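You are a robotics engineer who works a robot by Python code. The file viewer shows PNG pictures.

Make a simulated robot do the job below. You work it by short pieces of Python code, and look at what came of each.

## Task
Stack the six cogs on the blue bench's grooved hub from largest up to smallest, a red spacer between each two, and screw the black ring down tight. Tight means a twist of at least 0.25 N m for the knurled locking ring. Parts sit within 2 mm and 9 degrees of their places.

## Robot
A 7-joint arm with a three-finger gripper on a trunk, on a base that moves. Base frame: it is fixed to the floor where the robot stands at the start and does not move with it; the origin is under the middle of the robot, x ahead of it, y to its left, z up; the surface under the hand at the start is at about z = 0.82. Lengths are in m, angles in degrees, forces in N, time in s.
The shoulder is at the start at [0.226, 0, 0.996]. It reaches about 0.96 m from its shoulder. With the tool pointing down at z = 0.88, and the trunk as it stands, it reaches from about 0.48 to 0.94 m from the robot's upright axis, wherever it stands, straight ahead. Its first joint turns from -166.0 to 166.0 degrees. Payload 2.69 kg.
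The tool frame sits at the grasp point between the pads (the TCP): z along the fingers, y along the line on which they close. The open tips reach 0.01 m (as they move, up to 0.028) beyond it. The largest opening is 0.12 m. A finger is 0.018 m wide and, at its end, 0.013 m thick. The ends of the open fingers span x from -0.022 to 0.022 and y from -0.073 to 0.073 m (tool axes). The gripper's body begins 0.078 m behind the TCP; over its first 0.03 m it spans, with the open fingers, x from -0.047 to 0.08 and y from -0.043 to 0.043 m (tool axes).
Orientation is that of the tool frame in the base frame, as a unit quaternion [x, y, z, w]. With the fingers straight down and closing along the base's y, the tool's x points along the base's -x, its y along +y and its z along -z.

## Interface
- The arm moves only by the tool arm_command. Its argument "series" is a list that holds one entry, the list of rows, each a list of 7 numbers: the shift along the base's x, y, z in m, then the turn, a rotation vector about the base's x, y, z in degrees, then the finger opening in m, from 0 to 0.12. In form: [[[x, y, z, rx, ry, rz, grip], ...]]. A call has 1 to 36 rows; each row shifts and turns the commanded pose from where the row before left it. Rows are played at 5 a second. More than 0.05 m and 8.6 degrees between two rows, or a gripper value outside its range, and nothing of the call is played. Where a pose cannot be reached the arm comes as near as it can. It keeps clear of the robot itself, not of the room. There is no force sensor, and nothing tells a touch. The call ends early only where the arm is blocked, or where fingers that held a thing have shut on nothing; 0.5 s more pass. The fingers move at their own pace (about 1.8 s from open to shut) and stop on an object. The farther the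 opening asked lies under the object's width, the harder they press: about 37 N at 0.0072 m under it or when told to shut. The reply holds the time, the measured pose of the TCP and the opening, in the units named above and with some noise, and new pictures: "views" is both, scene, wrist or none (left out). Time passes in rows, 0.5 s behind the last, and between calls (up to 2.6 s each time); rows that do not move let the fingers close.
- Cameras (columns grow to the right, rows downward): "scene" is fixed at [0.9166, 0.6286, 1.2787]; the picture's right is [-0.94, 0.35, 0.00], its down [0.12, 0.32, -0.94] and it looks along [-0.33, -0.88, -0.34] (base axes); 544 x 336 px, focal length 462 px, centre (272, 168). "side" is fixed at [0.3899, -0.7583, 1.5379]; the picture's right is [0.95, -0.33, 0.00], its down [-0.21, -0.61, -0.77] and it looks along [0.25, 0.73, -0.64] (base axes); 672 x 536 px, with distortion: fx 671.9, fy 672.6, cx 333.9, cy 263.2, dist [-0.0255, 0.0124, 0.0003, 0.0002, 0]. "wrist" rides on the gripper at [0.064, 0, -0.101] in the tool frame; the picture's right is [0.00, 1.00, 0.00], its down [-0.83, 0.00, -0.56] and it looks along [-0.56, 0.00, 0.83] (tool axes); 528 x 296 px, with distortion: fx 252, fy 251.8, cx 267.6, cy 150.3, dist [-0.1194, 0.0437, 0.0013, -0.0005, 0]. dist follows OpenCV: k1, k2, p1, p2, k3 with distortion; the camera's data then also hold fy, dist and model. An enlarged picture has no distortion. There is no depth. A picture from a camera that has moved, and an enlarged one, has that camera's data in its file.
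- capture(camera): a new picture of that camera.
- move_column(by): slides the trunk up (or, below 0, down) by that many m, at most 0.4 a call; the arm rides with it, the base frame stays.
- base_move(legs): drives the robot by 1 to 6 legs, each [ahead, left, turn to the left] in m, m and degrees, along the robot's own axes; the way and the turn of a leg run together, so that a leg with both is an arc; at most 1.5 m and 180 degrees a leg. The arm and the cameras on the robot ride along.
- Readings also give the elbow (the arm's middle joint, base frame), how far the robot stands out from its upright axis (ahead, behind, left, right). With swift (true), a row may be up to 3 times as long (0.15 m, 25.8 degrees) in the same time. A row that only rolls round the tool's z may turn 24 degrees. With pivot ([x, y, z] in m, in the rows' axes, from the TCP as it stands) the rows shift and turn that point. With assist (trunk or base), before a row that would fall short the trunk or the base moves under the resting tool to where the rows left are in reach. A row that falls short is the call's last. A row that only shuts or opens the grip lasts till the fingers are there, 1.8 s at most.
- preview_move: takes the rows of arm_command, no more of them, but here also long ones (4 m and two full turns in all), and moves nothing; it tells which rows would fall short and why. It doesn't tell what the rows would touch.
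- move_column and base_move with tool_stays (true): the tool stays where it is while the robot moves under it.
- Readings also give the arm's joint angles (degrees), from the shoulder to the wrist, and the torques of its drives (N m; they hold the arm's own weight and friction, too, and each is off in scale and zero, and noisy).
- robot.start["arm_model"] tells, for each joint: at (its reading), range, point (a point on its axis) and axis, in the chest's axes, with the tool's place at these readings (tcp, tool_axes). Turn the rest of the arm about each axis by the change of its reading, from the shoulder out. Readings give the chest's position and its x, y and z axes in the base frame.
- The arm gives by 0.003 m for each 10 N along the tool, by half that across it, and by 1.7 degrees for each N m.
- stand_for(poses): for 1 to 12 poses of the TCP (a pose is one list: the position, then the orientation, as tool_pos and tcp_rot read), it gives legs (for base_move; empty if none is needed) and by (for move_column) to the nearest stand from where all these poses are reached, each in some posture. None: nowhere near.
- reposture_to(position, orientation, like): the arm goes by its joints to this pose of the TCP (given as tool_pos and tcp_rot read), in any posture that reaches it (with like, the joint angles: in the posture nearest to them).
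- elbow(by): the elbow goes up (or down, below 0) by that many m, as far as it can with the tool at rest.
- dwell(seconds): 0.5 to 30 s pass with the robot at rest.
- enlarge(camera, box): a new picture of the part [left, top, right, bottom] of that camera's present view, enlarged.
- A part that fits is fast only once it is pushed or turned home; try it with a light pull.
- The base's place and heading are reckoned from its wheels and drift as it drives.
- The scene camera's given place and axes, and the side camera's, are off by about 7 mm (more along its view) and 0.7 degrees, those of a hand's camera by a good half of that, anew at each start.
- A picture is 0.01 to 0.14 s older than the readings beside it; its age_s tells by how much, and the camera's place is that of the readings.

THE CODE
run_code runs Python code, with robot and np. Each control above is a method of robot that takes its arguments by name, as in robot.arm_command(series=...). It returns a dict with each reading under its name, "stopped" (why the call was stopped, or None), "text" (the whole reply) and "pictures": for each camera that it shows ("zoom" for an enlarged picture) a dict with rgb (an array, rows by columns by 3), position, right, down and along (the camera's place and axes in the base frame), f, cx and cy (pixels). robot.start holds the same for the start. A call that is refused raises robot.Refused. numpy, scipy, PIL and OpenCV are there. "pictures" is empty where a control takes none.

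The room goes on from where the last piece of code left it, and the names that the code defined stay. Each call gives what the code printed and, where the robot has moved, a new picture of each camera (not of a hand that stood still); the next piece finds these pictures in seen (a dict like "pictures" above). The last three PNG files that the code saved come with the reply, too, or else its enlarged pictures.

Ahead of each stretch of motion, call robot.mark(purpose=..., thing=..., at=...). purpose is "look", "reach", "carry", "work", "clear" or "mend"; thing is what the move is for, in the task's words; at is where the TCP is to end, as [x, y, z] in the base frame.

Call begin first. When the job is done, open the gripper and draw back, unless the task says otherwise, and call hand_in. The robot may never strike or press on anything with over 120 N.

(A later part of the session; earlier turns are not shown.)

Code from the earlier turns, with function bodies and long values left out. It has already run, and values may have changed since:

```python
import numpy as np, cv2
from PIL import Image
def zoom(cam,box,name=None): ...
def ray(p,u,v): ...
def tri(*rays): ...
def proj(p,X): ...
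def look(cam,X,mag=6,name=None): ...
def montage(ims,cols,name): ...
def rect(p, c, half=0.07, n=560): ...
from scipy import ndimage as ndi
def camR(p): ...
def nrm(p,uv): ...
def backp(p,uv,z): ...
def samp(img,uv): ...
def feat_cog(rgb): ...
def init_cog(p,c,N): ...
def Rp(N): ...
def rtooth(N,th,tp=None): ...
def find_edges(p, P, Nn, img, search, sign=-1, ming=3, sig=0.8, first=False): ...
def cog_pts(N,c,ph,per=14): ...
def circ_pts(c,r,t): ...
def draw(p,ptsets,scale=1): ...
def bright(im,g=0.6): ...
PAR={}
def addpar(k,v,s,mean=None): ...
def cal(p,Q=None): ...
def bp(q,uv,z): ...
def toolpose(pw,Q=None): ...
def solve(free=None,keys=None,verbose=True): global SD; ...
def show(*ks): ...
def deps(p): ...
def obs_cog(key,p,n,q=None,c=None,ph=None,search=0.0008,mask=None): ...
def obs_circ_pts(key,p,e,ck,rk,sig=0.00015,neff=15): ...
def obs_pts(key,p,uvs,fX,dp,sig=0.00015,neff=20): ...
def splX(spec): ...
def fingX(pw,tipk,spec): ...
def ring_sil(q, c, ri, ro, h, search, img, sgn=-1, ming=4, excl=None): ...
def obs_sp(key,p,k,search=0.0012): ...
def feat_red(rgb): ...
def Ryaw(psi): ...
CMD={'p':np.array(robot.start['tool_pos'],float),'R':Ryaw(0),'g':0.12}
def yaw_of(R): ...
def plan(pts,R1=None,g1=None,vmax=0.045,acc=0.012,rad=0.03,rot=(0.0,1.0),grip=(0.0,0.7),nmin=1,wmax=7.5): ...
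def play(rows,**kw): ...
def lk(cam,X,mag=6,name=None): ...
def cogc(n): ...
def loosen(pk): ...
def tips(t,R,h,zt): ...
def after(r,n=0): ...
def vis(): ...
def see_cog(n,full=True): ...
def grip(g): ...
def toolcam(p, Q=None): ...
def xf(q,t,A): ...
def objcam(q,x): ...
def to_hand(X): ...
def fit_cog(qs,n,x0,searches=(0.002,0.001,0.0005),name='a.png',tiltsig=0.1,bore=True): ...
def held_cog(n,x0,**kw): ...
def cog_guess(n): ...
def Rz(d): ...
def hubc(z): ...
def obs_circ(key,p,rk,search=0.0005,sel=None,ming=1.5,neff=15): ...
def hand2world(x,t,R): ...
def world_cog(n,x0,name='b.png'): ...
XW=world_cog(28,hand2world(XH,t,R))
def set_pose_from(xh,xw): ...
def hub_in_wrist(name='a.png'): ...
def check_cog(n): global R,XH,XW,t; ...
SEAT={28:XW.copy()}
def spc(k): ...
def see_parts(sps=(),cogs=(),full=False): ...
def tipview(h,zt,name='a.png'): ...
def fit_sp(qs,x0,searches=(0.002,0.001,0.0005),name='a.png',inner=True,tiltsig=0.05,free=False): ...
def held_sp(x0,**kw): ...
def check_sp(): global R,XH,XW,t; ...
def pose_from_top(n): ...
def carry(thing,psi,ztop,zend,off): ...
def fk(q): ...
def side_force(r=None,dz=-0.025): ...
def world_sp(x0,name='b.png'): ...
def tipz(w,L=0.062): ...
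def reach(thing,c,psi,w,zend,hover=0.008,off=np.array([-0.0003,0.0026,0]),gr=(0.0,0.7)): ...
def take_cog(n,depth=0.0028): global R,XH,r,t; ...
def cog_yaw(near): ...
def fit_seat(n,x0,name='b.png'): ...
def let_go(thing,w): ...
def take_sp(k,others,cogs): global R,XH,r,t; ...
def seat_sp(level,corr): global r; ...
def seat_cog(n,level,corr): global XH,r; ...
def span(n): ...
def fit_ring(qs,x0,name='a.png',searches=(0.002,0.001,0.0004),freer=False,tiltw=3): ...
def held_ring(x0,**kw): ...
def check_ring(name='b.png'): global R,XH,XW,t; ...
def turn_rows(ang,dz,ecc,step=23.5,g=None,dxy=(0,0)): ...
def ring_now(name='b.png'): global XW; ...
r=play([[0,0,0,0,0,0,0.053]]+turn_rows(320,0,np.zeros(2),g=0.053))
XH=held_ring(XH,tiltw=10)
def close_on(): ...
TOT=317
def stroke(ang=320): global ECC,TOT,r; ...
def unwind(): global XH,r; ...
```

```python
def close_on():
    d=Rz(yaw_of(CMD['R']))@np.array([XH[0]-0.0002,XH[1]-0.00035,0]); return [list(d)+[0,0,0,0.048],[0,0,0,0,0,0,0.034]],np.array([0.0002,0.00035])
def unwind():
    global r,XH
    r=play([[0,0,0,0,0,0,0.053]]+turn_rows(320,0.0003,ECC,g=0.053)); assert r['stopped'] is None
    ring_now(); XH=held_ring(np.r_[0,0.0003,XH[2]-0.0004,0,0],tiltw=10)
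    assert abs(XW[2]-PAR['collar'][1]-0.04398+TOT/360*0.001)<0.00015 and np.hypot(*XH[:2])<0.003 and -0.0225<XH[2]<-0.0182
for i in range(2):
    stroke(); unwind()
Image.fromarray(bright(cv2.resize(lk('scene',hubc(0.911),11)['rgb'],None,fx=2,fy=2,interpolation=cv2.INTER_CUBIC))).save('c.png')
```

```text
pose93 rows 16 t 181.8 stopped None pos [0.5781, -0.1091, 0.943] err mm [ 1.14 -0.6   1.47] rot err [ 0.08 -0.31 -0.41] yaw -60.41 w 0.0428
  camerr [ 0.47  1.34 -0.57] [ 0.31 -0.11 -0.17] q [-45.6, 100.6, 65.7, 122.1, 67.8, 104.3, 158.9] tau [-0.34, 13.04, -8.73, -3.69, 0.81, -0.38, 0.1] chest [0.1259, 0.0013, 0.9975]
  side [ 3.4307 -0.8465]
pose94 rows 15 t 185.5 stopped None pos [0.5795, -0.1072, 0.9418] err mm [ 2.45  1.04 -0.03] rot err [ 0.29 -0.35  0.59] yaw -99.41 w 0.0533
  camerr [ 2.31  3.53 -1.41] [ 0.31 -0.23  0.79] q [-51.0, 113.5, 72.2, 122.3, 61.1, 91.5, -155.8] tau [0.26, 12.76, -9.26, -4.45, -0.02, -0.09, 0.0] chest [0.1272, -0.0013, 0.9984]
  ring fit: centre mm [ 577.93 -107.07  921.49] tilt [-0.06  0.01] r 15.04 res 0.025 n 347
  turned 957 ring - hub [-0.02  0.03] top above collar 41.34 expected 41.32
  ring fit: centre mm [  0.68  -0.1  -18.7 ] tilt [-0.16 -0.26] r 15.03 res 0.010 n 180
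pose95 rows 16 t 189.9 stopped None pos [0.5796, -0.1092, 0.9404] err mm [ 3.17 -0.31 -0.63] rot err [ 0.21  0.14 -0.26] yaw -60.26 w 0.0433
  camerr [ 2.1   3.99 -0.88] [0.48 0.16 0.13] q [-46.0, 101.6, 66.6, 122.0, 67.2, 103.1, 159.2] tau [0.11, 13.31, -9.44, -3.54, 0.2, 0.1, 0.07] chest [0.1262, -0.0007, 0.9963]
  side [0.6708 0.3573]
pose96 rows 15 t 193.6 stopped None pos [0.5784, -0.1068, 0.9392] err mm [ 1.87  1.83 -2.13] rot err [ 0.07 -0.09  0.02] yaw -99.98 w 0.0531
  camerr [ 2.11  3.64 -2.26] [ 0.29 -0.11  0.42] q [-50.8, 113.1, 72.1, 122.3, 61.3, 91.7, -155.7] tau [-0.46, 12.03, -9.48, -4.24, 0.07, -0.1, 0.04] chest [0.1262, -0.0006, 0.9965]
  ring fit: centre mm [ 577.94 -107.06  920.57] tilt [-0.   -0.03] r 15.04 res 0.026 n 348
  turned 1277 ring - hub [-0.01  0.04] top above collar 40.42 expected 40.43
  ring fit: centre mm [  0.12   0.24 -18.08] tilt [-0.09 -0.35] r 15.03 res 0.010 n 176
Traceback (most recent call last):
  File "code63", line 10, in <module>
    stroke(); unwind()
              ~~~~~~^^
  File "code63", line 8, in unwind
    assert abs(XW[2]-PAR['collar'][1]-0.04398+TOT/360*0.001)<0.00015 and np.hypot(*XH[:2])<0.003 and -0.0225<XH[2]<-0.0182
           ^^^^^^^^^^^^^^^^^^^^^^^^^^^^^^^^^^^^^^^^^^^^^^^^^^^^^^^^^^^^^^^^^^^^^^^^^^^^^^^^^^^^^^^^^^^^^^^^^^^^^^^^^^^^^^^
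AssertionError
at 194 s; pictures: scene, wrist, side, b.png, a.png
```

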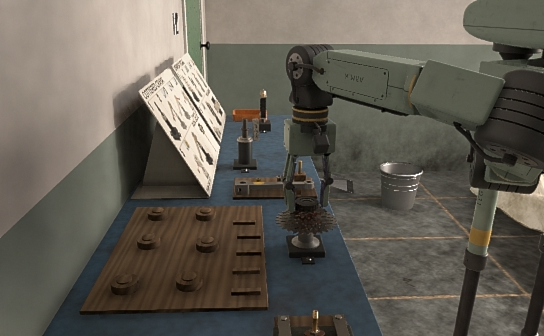

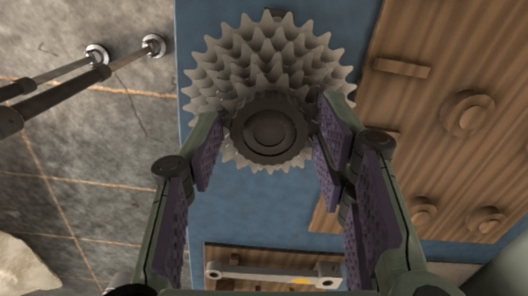

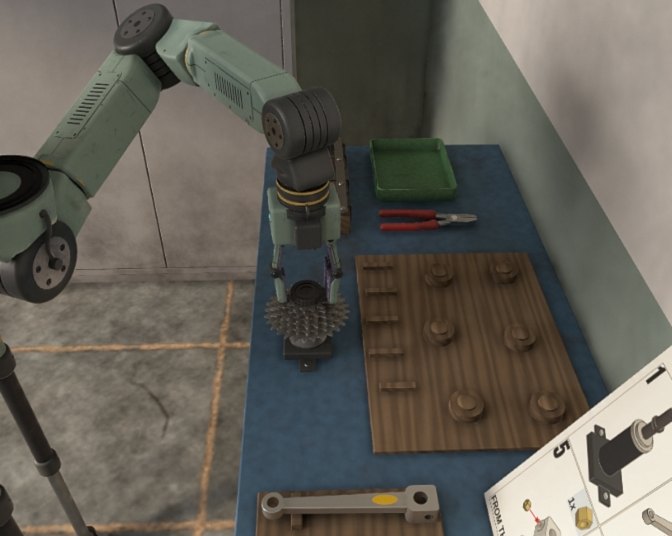

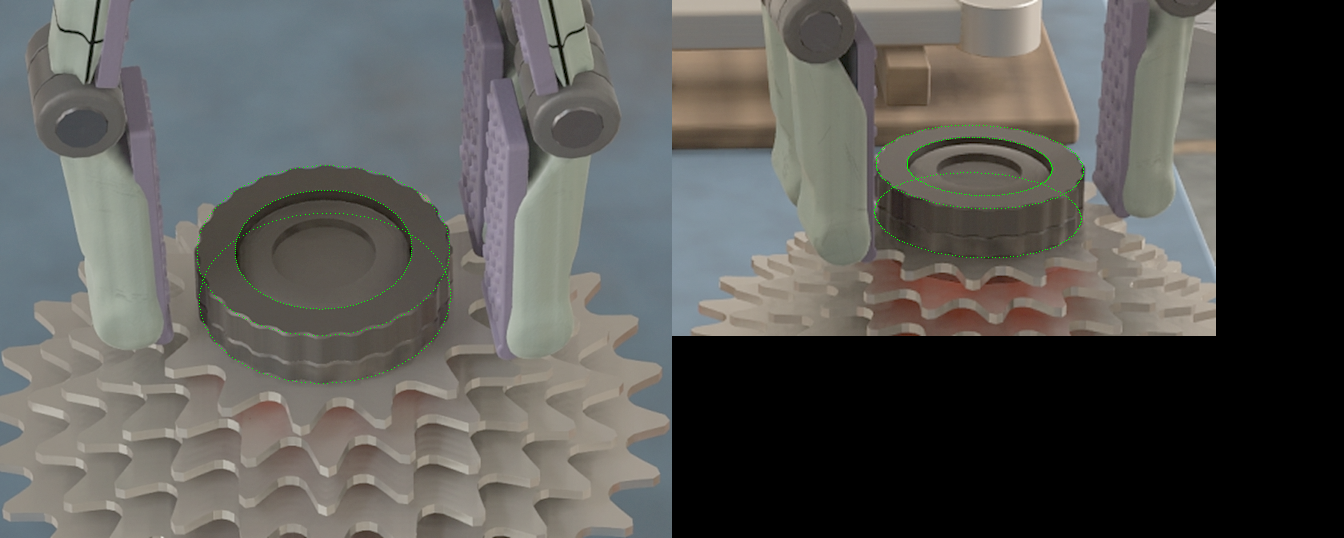

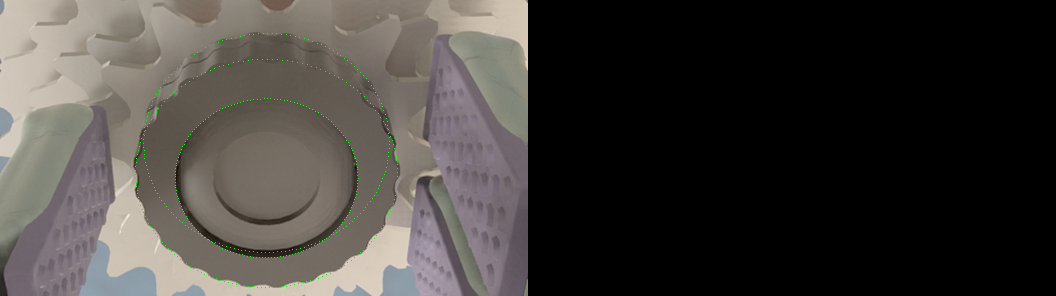

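```python
rows,ECC=close_on(); rows[0][2]=0.0018
r=play(rows+turn_rows(-130,-0.0003,ECC,22,g=0.034)); TOT+=130; print(side_force()); ring_now()
assert r['gripper_width']<0.044
for i in range(8):
    if r['joint torques'][6]>0.19: break
    r=play(turn_rows(-8,0,ECC,8,g=0.034,dxy=-side_force()*0.00007)); TOT+=8; print('  TOT',TOT,'tau7',r['joint torques'][6],side_force())
ring_now()
```

```text
pose97 rows 8 t 196.4 stopped None pos [0.5788, -0.1101, 0.9409] err mm [ 1.66 -1.38 -1.93] rot err [-0.21  0.1   0.1 ] yaw 130.10 w 0.0423
  camerr [ 1.38  0.68 -3.52] [-0.3  -0.19  0.32] q [-47.6, 104.7, 68.0, 122.1, 65.6, 99.8, -29.6] tau [-0.42, 14.77, -11.72, -4.41, 0.16, 0.05, -0.02] chest [0.1265, -0.0006, 0.9962]
[0.6101 0.4019]
  ring fit: centre mm [ 577.92 -107.06  920.22] tilt [-0.13 -0.04] r 15.04 res 0.054 n 229
  turned 1407 ring - hub [-0.03  0.04] top above collar 40.06 expected 40.07
pose98 rows 1 t 197.0 stopped None pos [0.5788, -0.1101, 0.9409] err mm [ 1.69 -1.3  -1.93] rot err [-0.16 -0.04 -0.05] yaw 121.95 w 0.0423
  camerr [ 1.54  1.25 -1.7 ] [-0.35 -0.08  0.2 ] q [-47.6, 104.7, 68.0, 122.0, 65.5, 99.8, -21.4] tau [0.23, 14.11, -11.78, -4.44, 0.37, -0.09, 0.02] chest [0.1264, -0.0007, 0.9958]
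  TOT 1415 tau7 0.02 [ 1.4346 -0.22  ]
pose99 rows 1 t 197.7 stopped None pos [0.5788, -0.1102, 0.9408] err mm [ 1.8  -1.36 -2.03] rot err [-0.19  0.12 -0.08] yaw 113.92 w 0.0423
  camerr [ 3.82  0.96 -2.92] [-0.33 -0.13  0.16] q [-47.1, 103.5, 67.4, 122.0, 66.1, 101.1, -13.9] tau [0.12, 13.99, -11.62, -4.54, 0.23, -0.14, 0.08] chest [0.1265, -0.0006, 0.9959]
  TOT 1423 tau7 0.08 [ 0.9678 -0.4102]
pose100 rows 1 t 198.2 stopped None pos [0.5787, -0.1102, 0.9408] err mm [ 1.77 -1.33 -2.03] rot err [-0.09  0.07  0.1 ] yaw 106.10 w 0.0423
  camerr [ 2.86  0.42 -2.97] [-0.32  0.01  0.33] q [-47.9, 105.5, 68.5, 122.0, 65.1, 99.0, -5.2] tau [0.24, 13.32, -10.67, -4.44, 0.08, -0.02, 0.09] chest [0.1265, -0.0006, 0.9965]
  TOT 1431 tau7 0.09 [ 0.286  -0.1232]
pose101 rows 1 t 199.2 stopped None pos [0.5787, -0.1102, 0.9408] err mm [ 1.81 -1.28 -2.03] rot err [-0.01  0.16 -0.13] yaw 97.87 w 0.0423
  camerr [ 2.21  0.67 -2.93] [-0.28  0.05  0.19] q [-47.4, 104.2, 67.8, 122.0, 65.7, 100.3, 2.4] tau [-0.07, 14.17, -11.23, -4.98, 0.29, 0.0, 0.02] chest [0.1265, -0.0007, 0.9964]
  TOT 1439 tau7 0.02 [1.0979 0.1548]
pose102 rows 1 t 199.8 stopped None pos [0.5787, -0.1102, 0.9408] err mm [ 1.91 -1.22 -2.03] rot err [0.   0.16 0.08] yaw 90.08 w 0.0423
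  camerr [ 2.22  1.04 -2.36] [-0.3   0.11  0.36] q [-47.5, 104.5, 68.1, 122.1, 65.7, 99.9, 10.4] tau [-0.07, 14.29, -12.53, -5.25, 0.21, -0.13, 0.16] chest [0.1261, -0.0002, 0.9983]
  TOT 1447 tau7 0.16 [ 0.9074 -0.3055]
pose103 rows 1 t 200.3 stopped None pos [0.5786, -0.1102, 0.9408] err mm [ 1.91 -1.2  -2.03] rot err [-0.06  0.25  0.94] yaw 82.94 w 0.0423
  camerr [ 2.8   1.38 -2.47] [-0.37  0.24  1.08] q [-47.1, 103.4, 67.5, 122.1, 66.2, 101.0, 17.1] tau [0.83, 14.74, -12.6, -5.47, 0.27, 0.05, 0.43] chest [0.1264, -0.0001, 0.9982]
  TOT 1455 tau7 0.43 [ 0.8698 -0.0527]
  ring fit: centre mm [ 577.93 -107.05  920.09] tilt [-0.05 -0.07] r 15.04 res 0.024 n 340
  turned 1455 ring - hub [-0.02  0.05] top above collar 39.94 expected 39.94
at 200 s; pictures: scene, wrist, side, b.png
```

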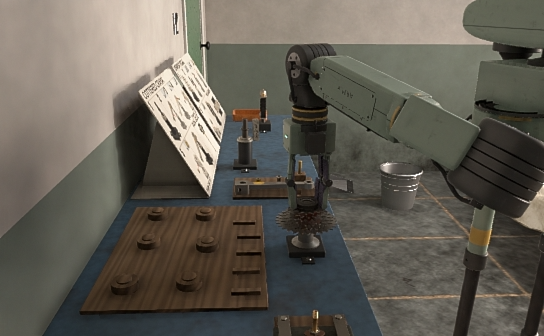

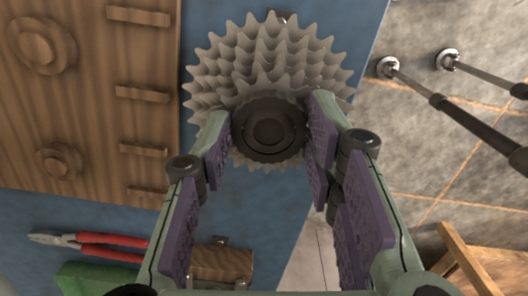

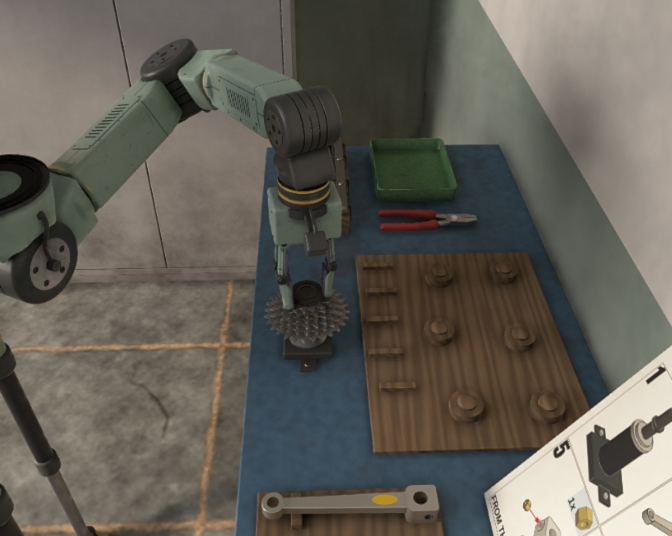

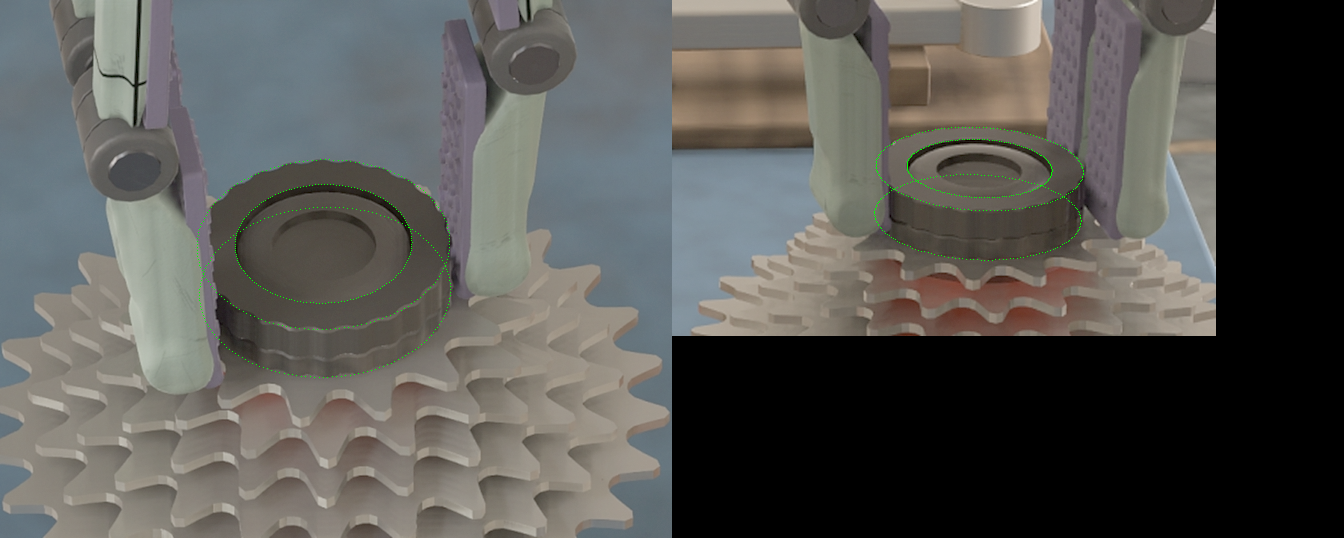

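```python
def knurl():
    q=cal(lk('side',hubc(0.92),10)); th=np.radians(np.arange(0,360,0.5)); th=th[np.abs((np.degrees(th)+106+180)%360-180)<42]
    v=np.mean([samp(q['rgb'].mean(2),proj(q,circ_pts(hubc(z),0.0211,th)[0])) for z in (0.918,0.917,0.916,0.915)],0); v=v-ndi.uniform_filter1d(v,30)
    return np.degrees(np.angle(np.sum(v*np.hanning(len(v))*np.exp(24j*th))))/24
k0=knurl()
r=play(turn_rows(-4,-0.001,ECC,2,g=0.034)); TOT+=4; k1=knurl(); print('knurl',k0,k1,(k1-k0+7.5)%15-7.5,'tau7',r['joint torques'][6])
```

```text
pose104 rows 2 t 201.0 stopped None pos [0.5786, -0.1102, 0.9408] err mm [ 1.93 -1.18 -1.03] rot err [-0.06  0.25  0.72] yaw 78.72 w 0.0423
  camerr [ 2.32  1.53 -1.65] [-0.24  0.26  1.06] q [-48.3, 106.5, 69.0, 122.0, 64.5, 98.1, 22.7] tau [0.99, 13.47, -11.96, -4.96, 0.19, -0.16, 0.5] chest [0.1262, 0.0001, 0.9964]
knurl -4.810936401890669 5.6479013399658555 -4.541162258143476 tau7 0.5
at 201 s; pictures: scene, wrist, side, 984_zoom.png, 987_zoom.png
```

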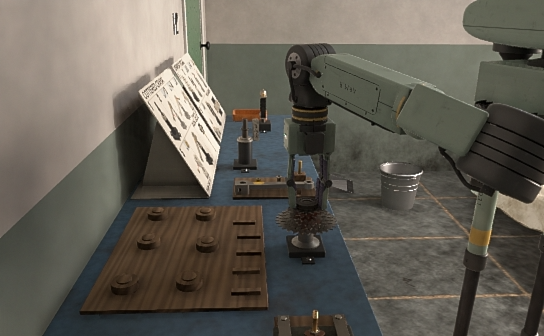

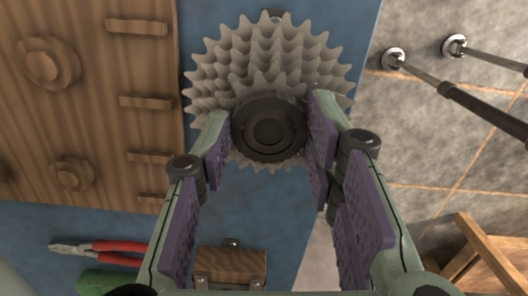

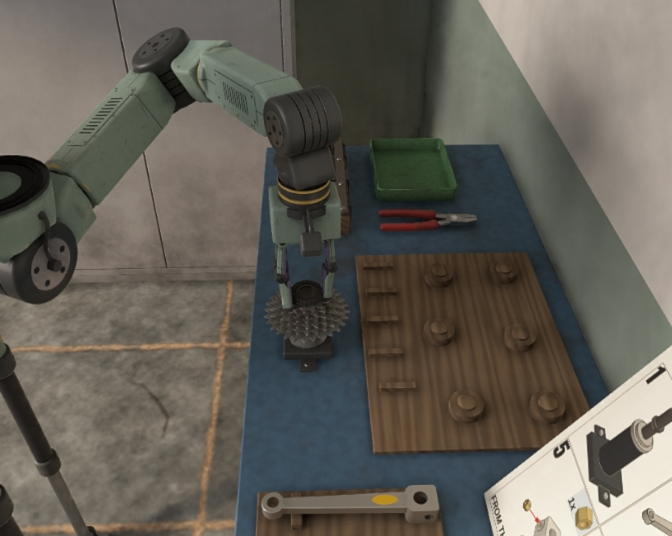

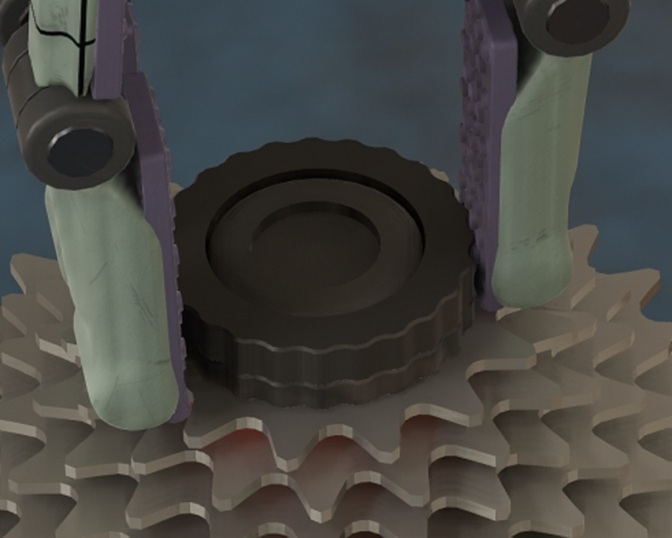

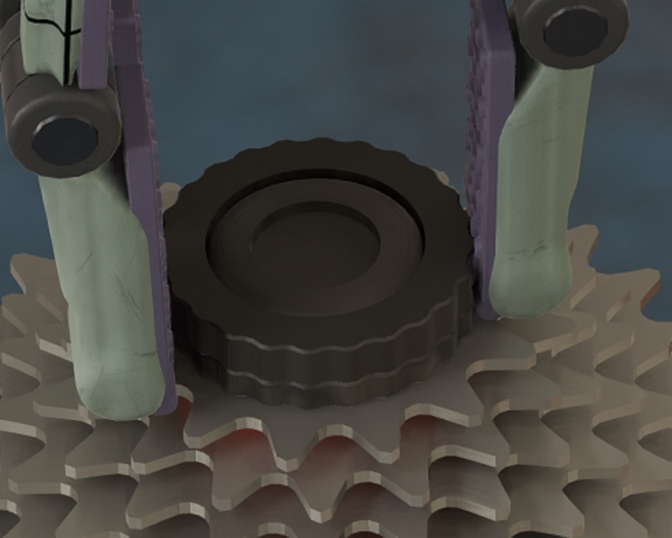

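```python
p=CMD['p']; end=p+[-0.05,-0.02,0.11]
robot.mark(purpose='clear',thing='black ring',at=[float(v) for v in end])
r=grip(0.058); k2=knurl(); dk=(k2-k1+7.5)%15-7.5; print('ring turned back by',dk)
assert abs(dk)<2.0
r=play(plan([p+[0,0,0.06],end],None,0.09,acc=0.009))
print('knurl now',knurl())
ring_now(None)
for i,n in enumerate((28,24,21,18,16,14)):
    fit_seat(n,np.r_[hubc(PAR['collar'][1]+0.002+0.0054*i),0,0,SEAT[n][5]],None)
Image.fromarray(bright(cv2.resize(lk('scene',hubc(0.895),6.5)['rgb'],None,fx=2,fy=2,interpolation=cv2.INTER_CUBIC),0.7)).save('a.png')
Image.fromarray(bright(lk('side',hubc(0.895),5.5)['rgb'],0.7)).save('b.png')
now=robot.capture(camera='side')['pictures']['side']['rgb']; nowc=robot.capture(camera='scene')['pictures']['scene']['rgb']
montage([robot.start['pictures']['side']['rgb'],now,robot.start['pictures']['scene']['rgb'],nowc],2,'c.png')
```

```text
pose105 rows 1 t 202.3 stopped None pos [0.5787, -0.1102, 0.9405] err mm [ 2.03 -1.18 -1.33] rot err [ 0.02  0.16 -0.02] yaw 77.98 w 0.0582
  camerr [ 2.91  1.01 -2.5 ] [-0.28  0.32  0.33] q [-48.2, 106.4, 69.0, 122.0, 64.6, 98.2, 23.2] tau [-0.26, 12.84, -9.28, -3.72, 0.04, -0.13, -0.02] chest [0.126, 0.0002, 0.9964]
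ring turned back by -0.15357495124072074
pose106 rows 8 t 204.4 stopped None pos [0.5297, -0.128, 1.051] err mm [ 3.03  1.02 -0.83] rot err [ 0.23 -0.11  0.23] yaw 78.23 w 0.0905
  camerr [ 2.9   2.3  -1.78] [ 0.03 -0.06  0.58] q [-46.5, 115.9, 55.7, 116.6, 50.4, 105.2, 18.2] tau [0.3, 11.95, -8.16, -5.62, -0.12, 0.06, 0.08] chest [0.126, 0.0002, 0.9964]
knurl now 5.3687693375633065
  ring fit: centre mm [ 577.92 -107.06  920.09] tilt [-0.04 -0.12] r 15.04 res 0.026 n 344
  turned 1459 ring - hub [-0.03  0.04] top above collar 39.94 expected 39.93
  cog28 - hub [-0.23  0.22] top above collar 2.10 tilt [-0.03 -0.  ] phase err 0.50 res 0.075 n 302
  cog24 - hub [-0.3   0.14] top above collar 7.37 tilt [-0.04  0.01] phase err 0.33 res 0.091 n 193
  cog21 - hub [-0.23  0.09] top above collar 12.75 tilt [-0.09  0.04] phase err 0.37 res 0.069 n 180
  cog18 - hub [-0.31  0.11] top above collar 18.22 tilt [-0.    0.06] phase err 0.04 res 0.094 n 103
  cog16 - hub [ 0.16 -0.07] top above collar 23.67 tilt [-0.15  0.14] phase err -0.19 res 0.049 n 118
  cog14 - hub [ 0.22 -0.08] top above collar 29.06 tilt [-0.23  0.09] phase err 0.41 res 0.067 n 149
at 204 s; pictures: scene, wrist, side, a.png, b.png, c.png
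```

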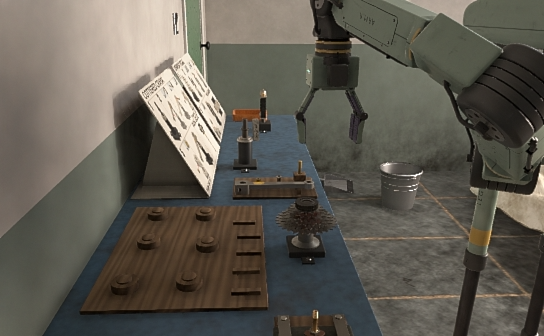

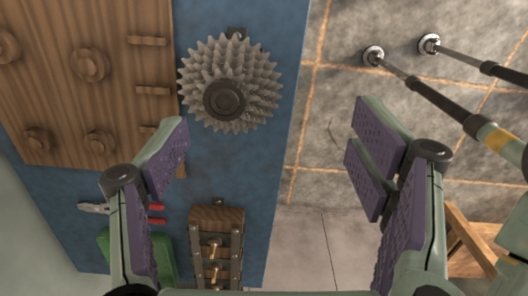

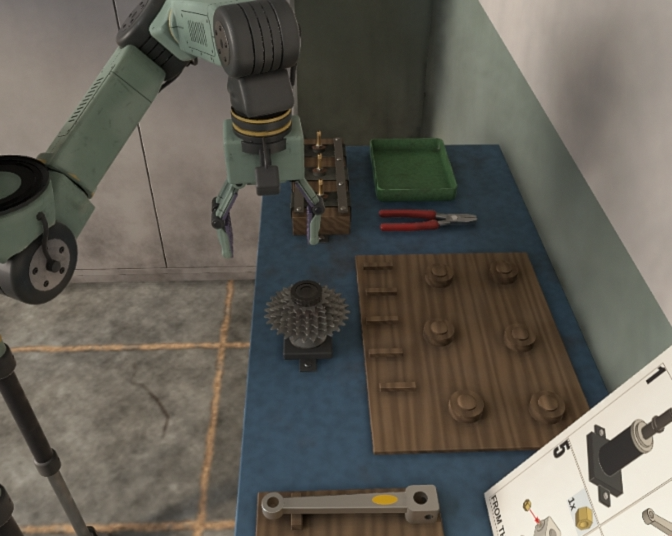

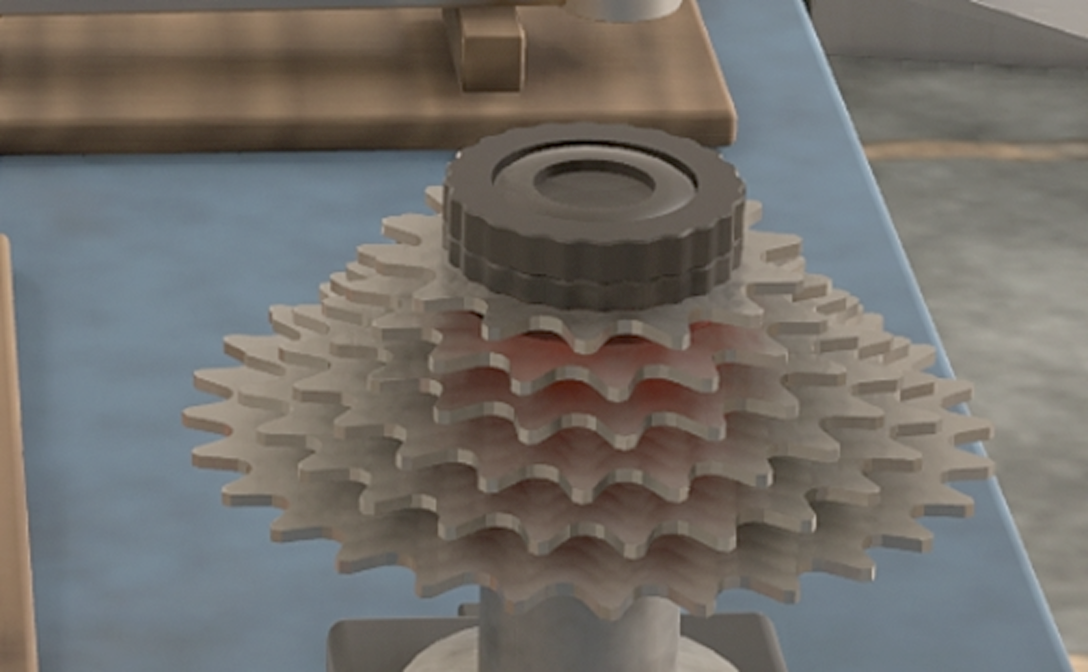

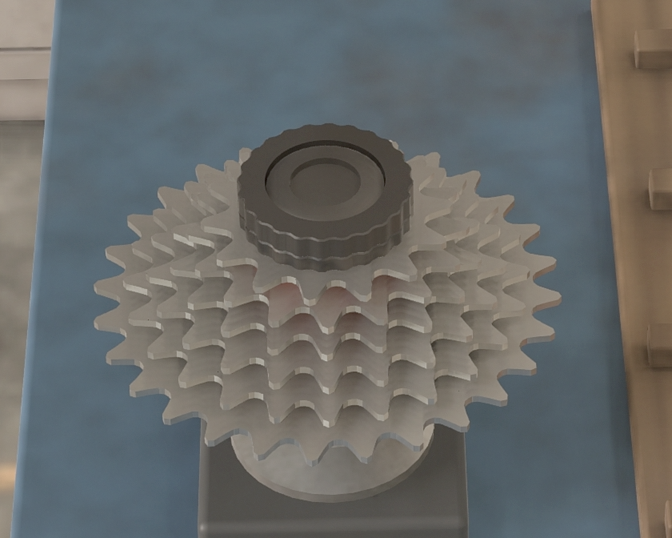

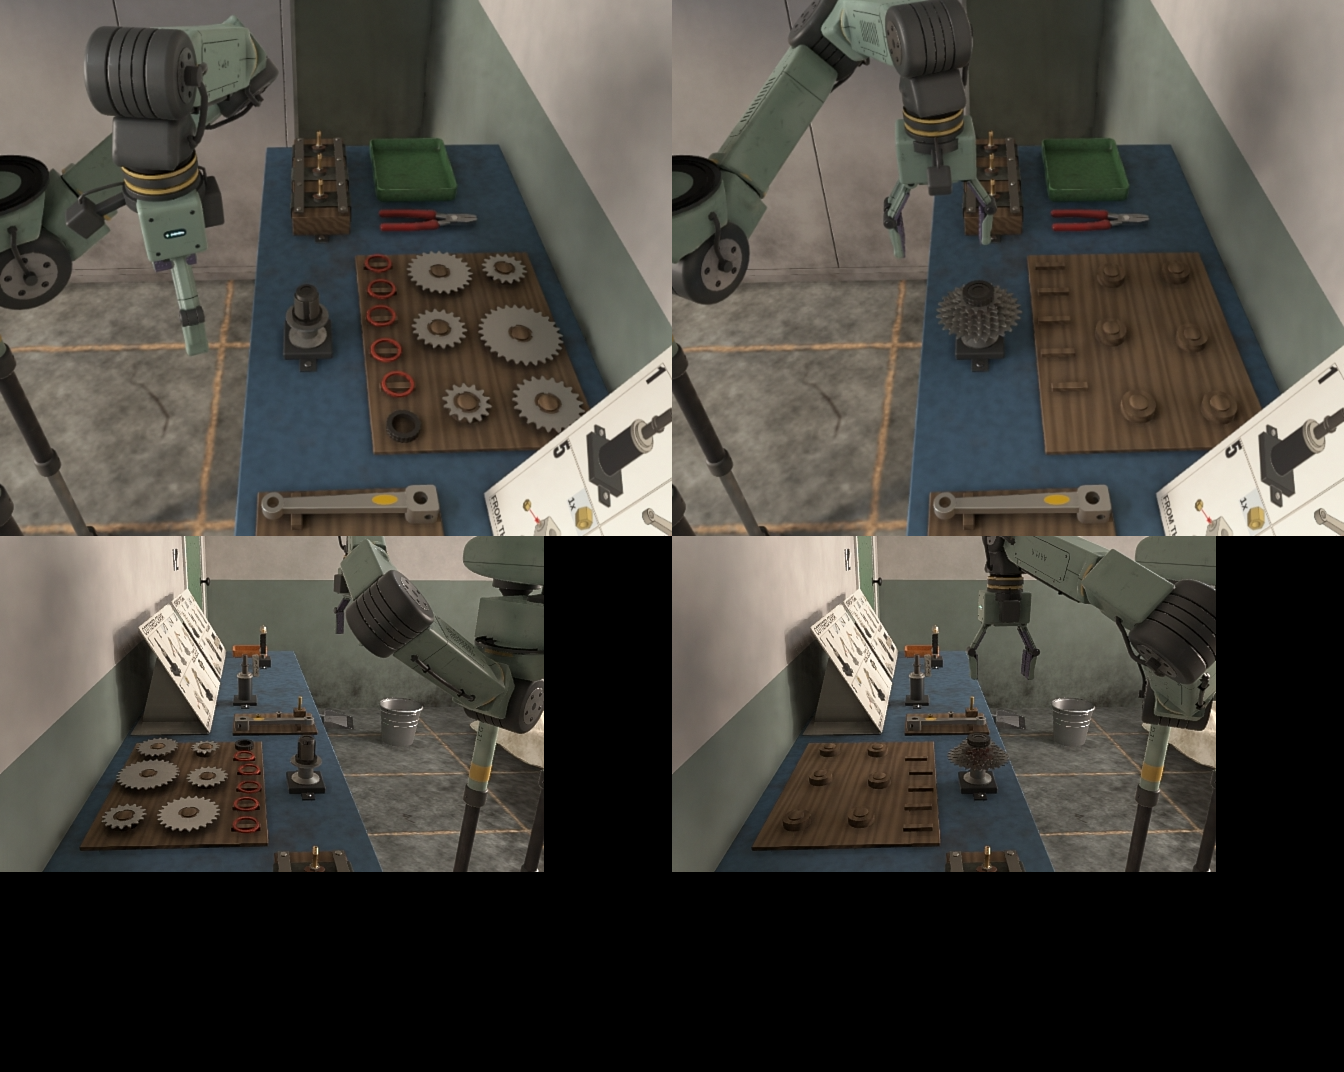

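Request:
hand_in()

```text
Handed in.
```

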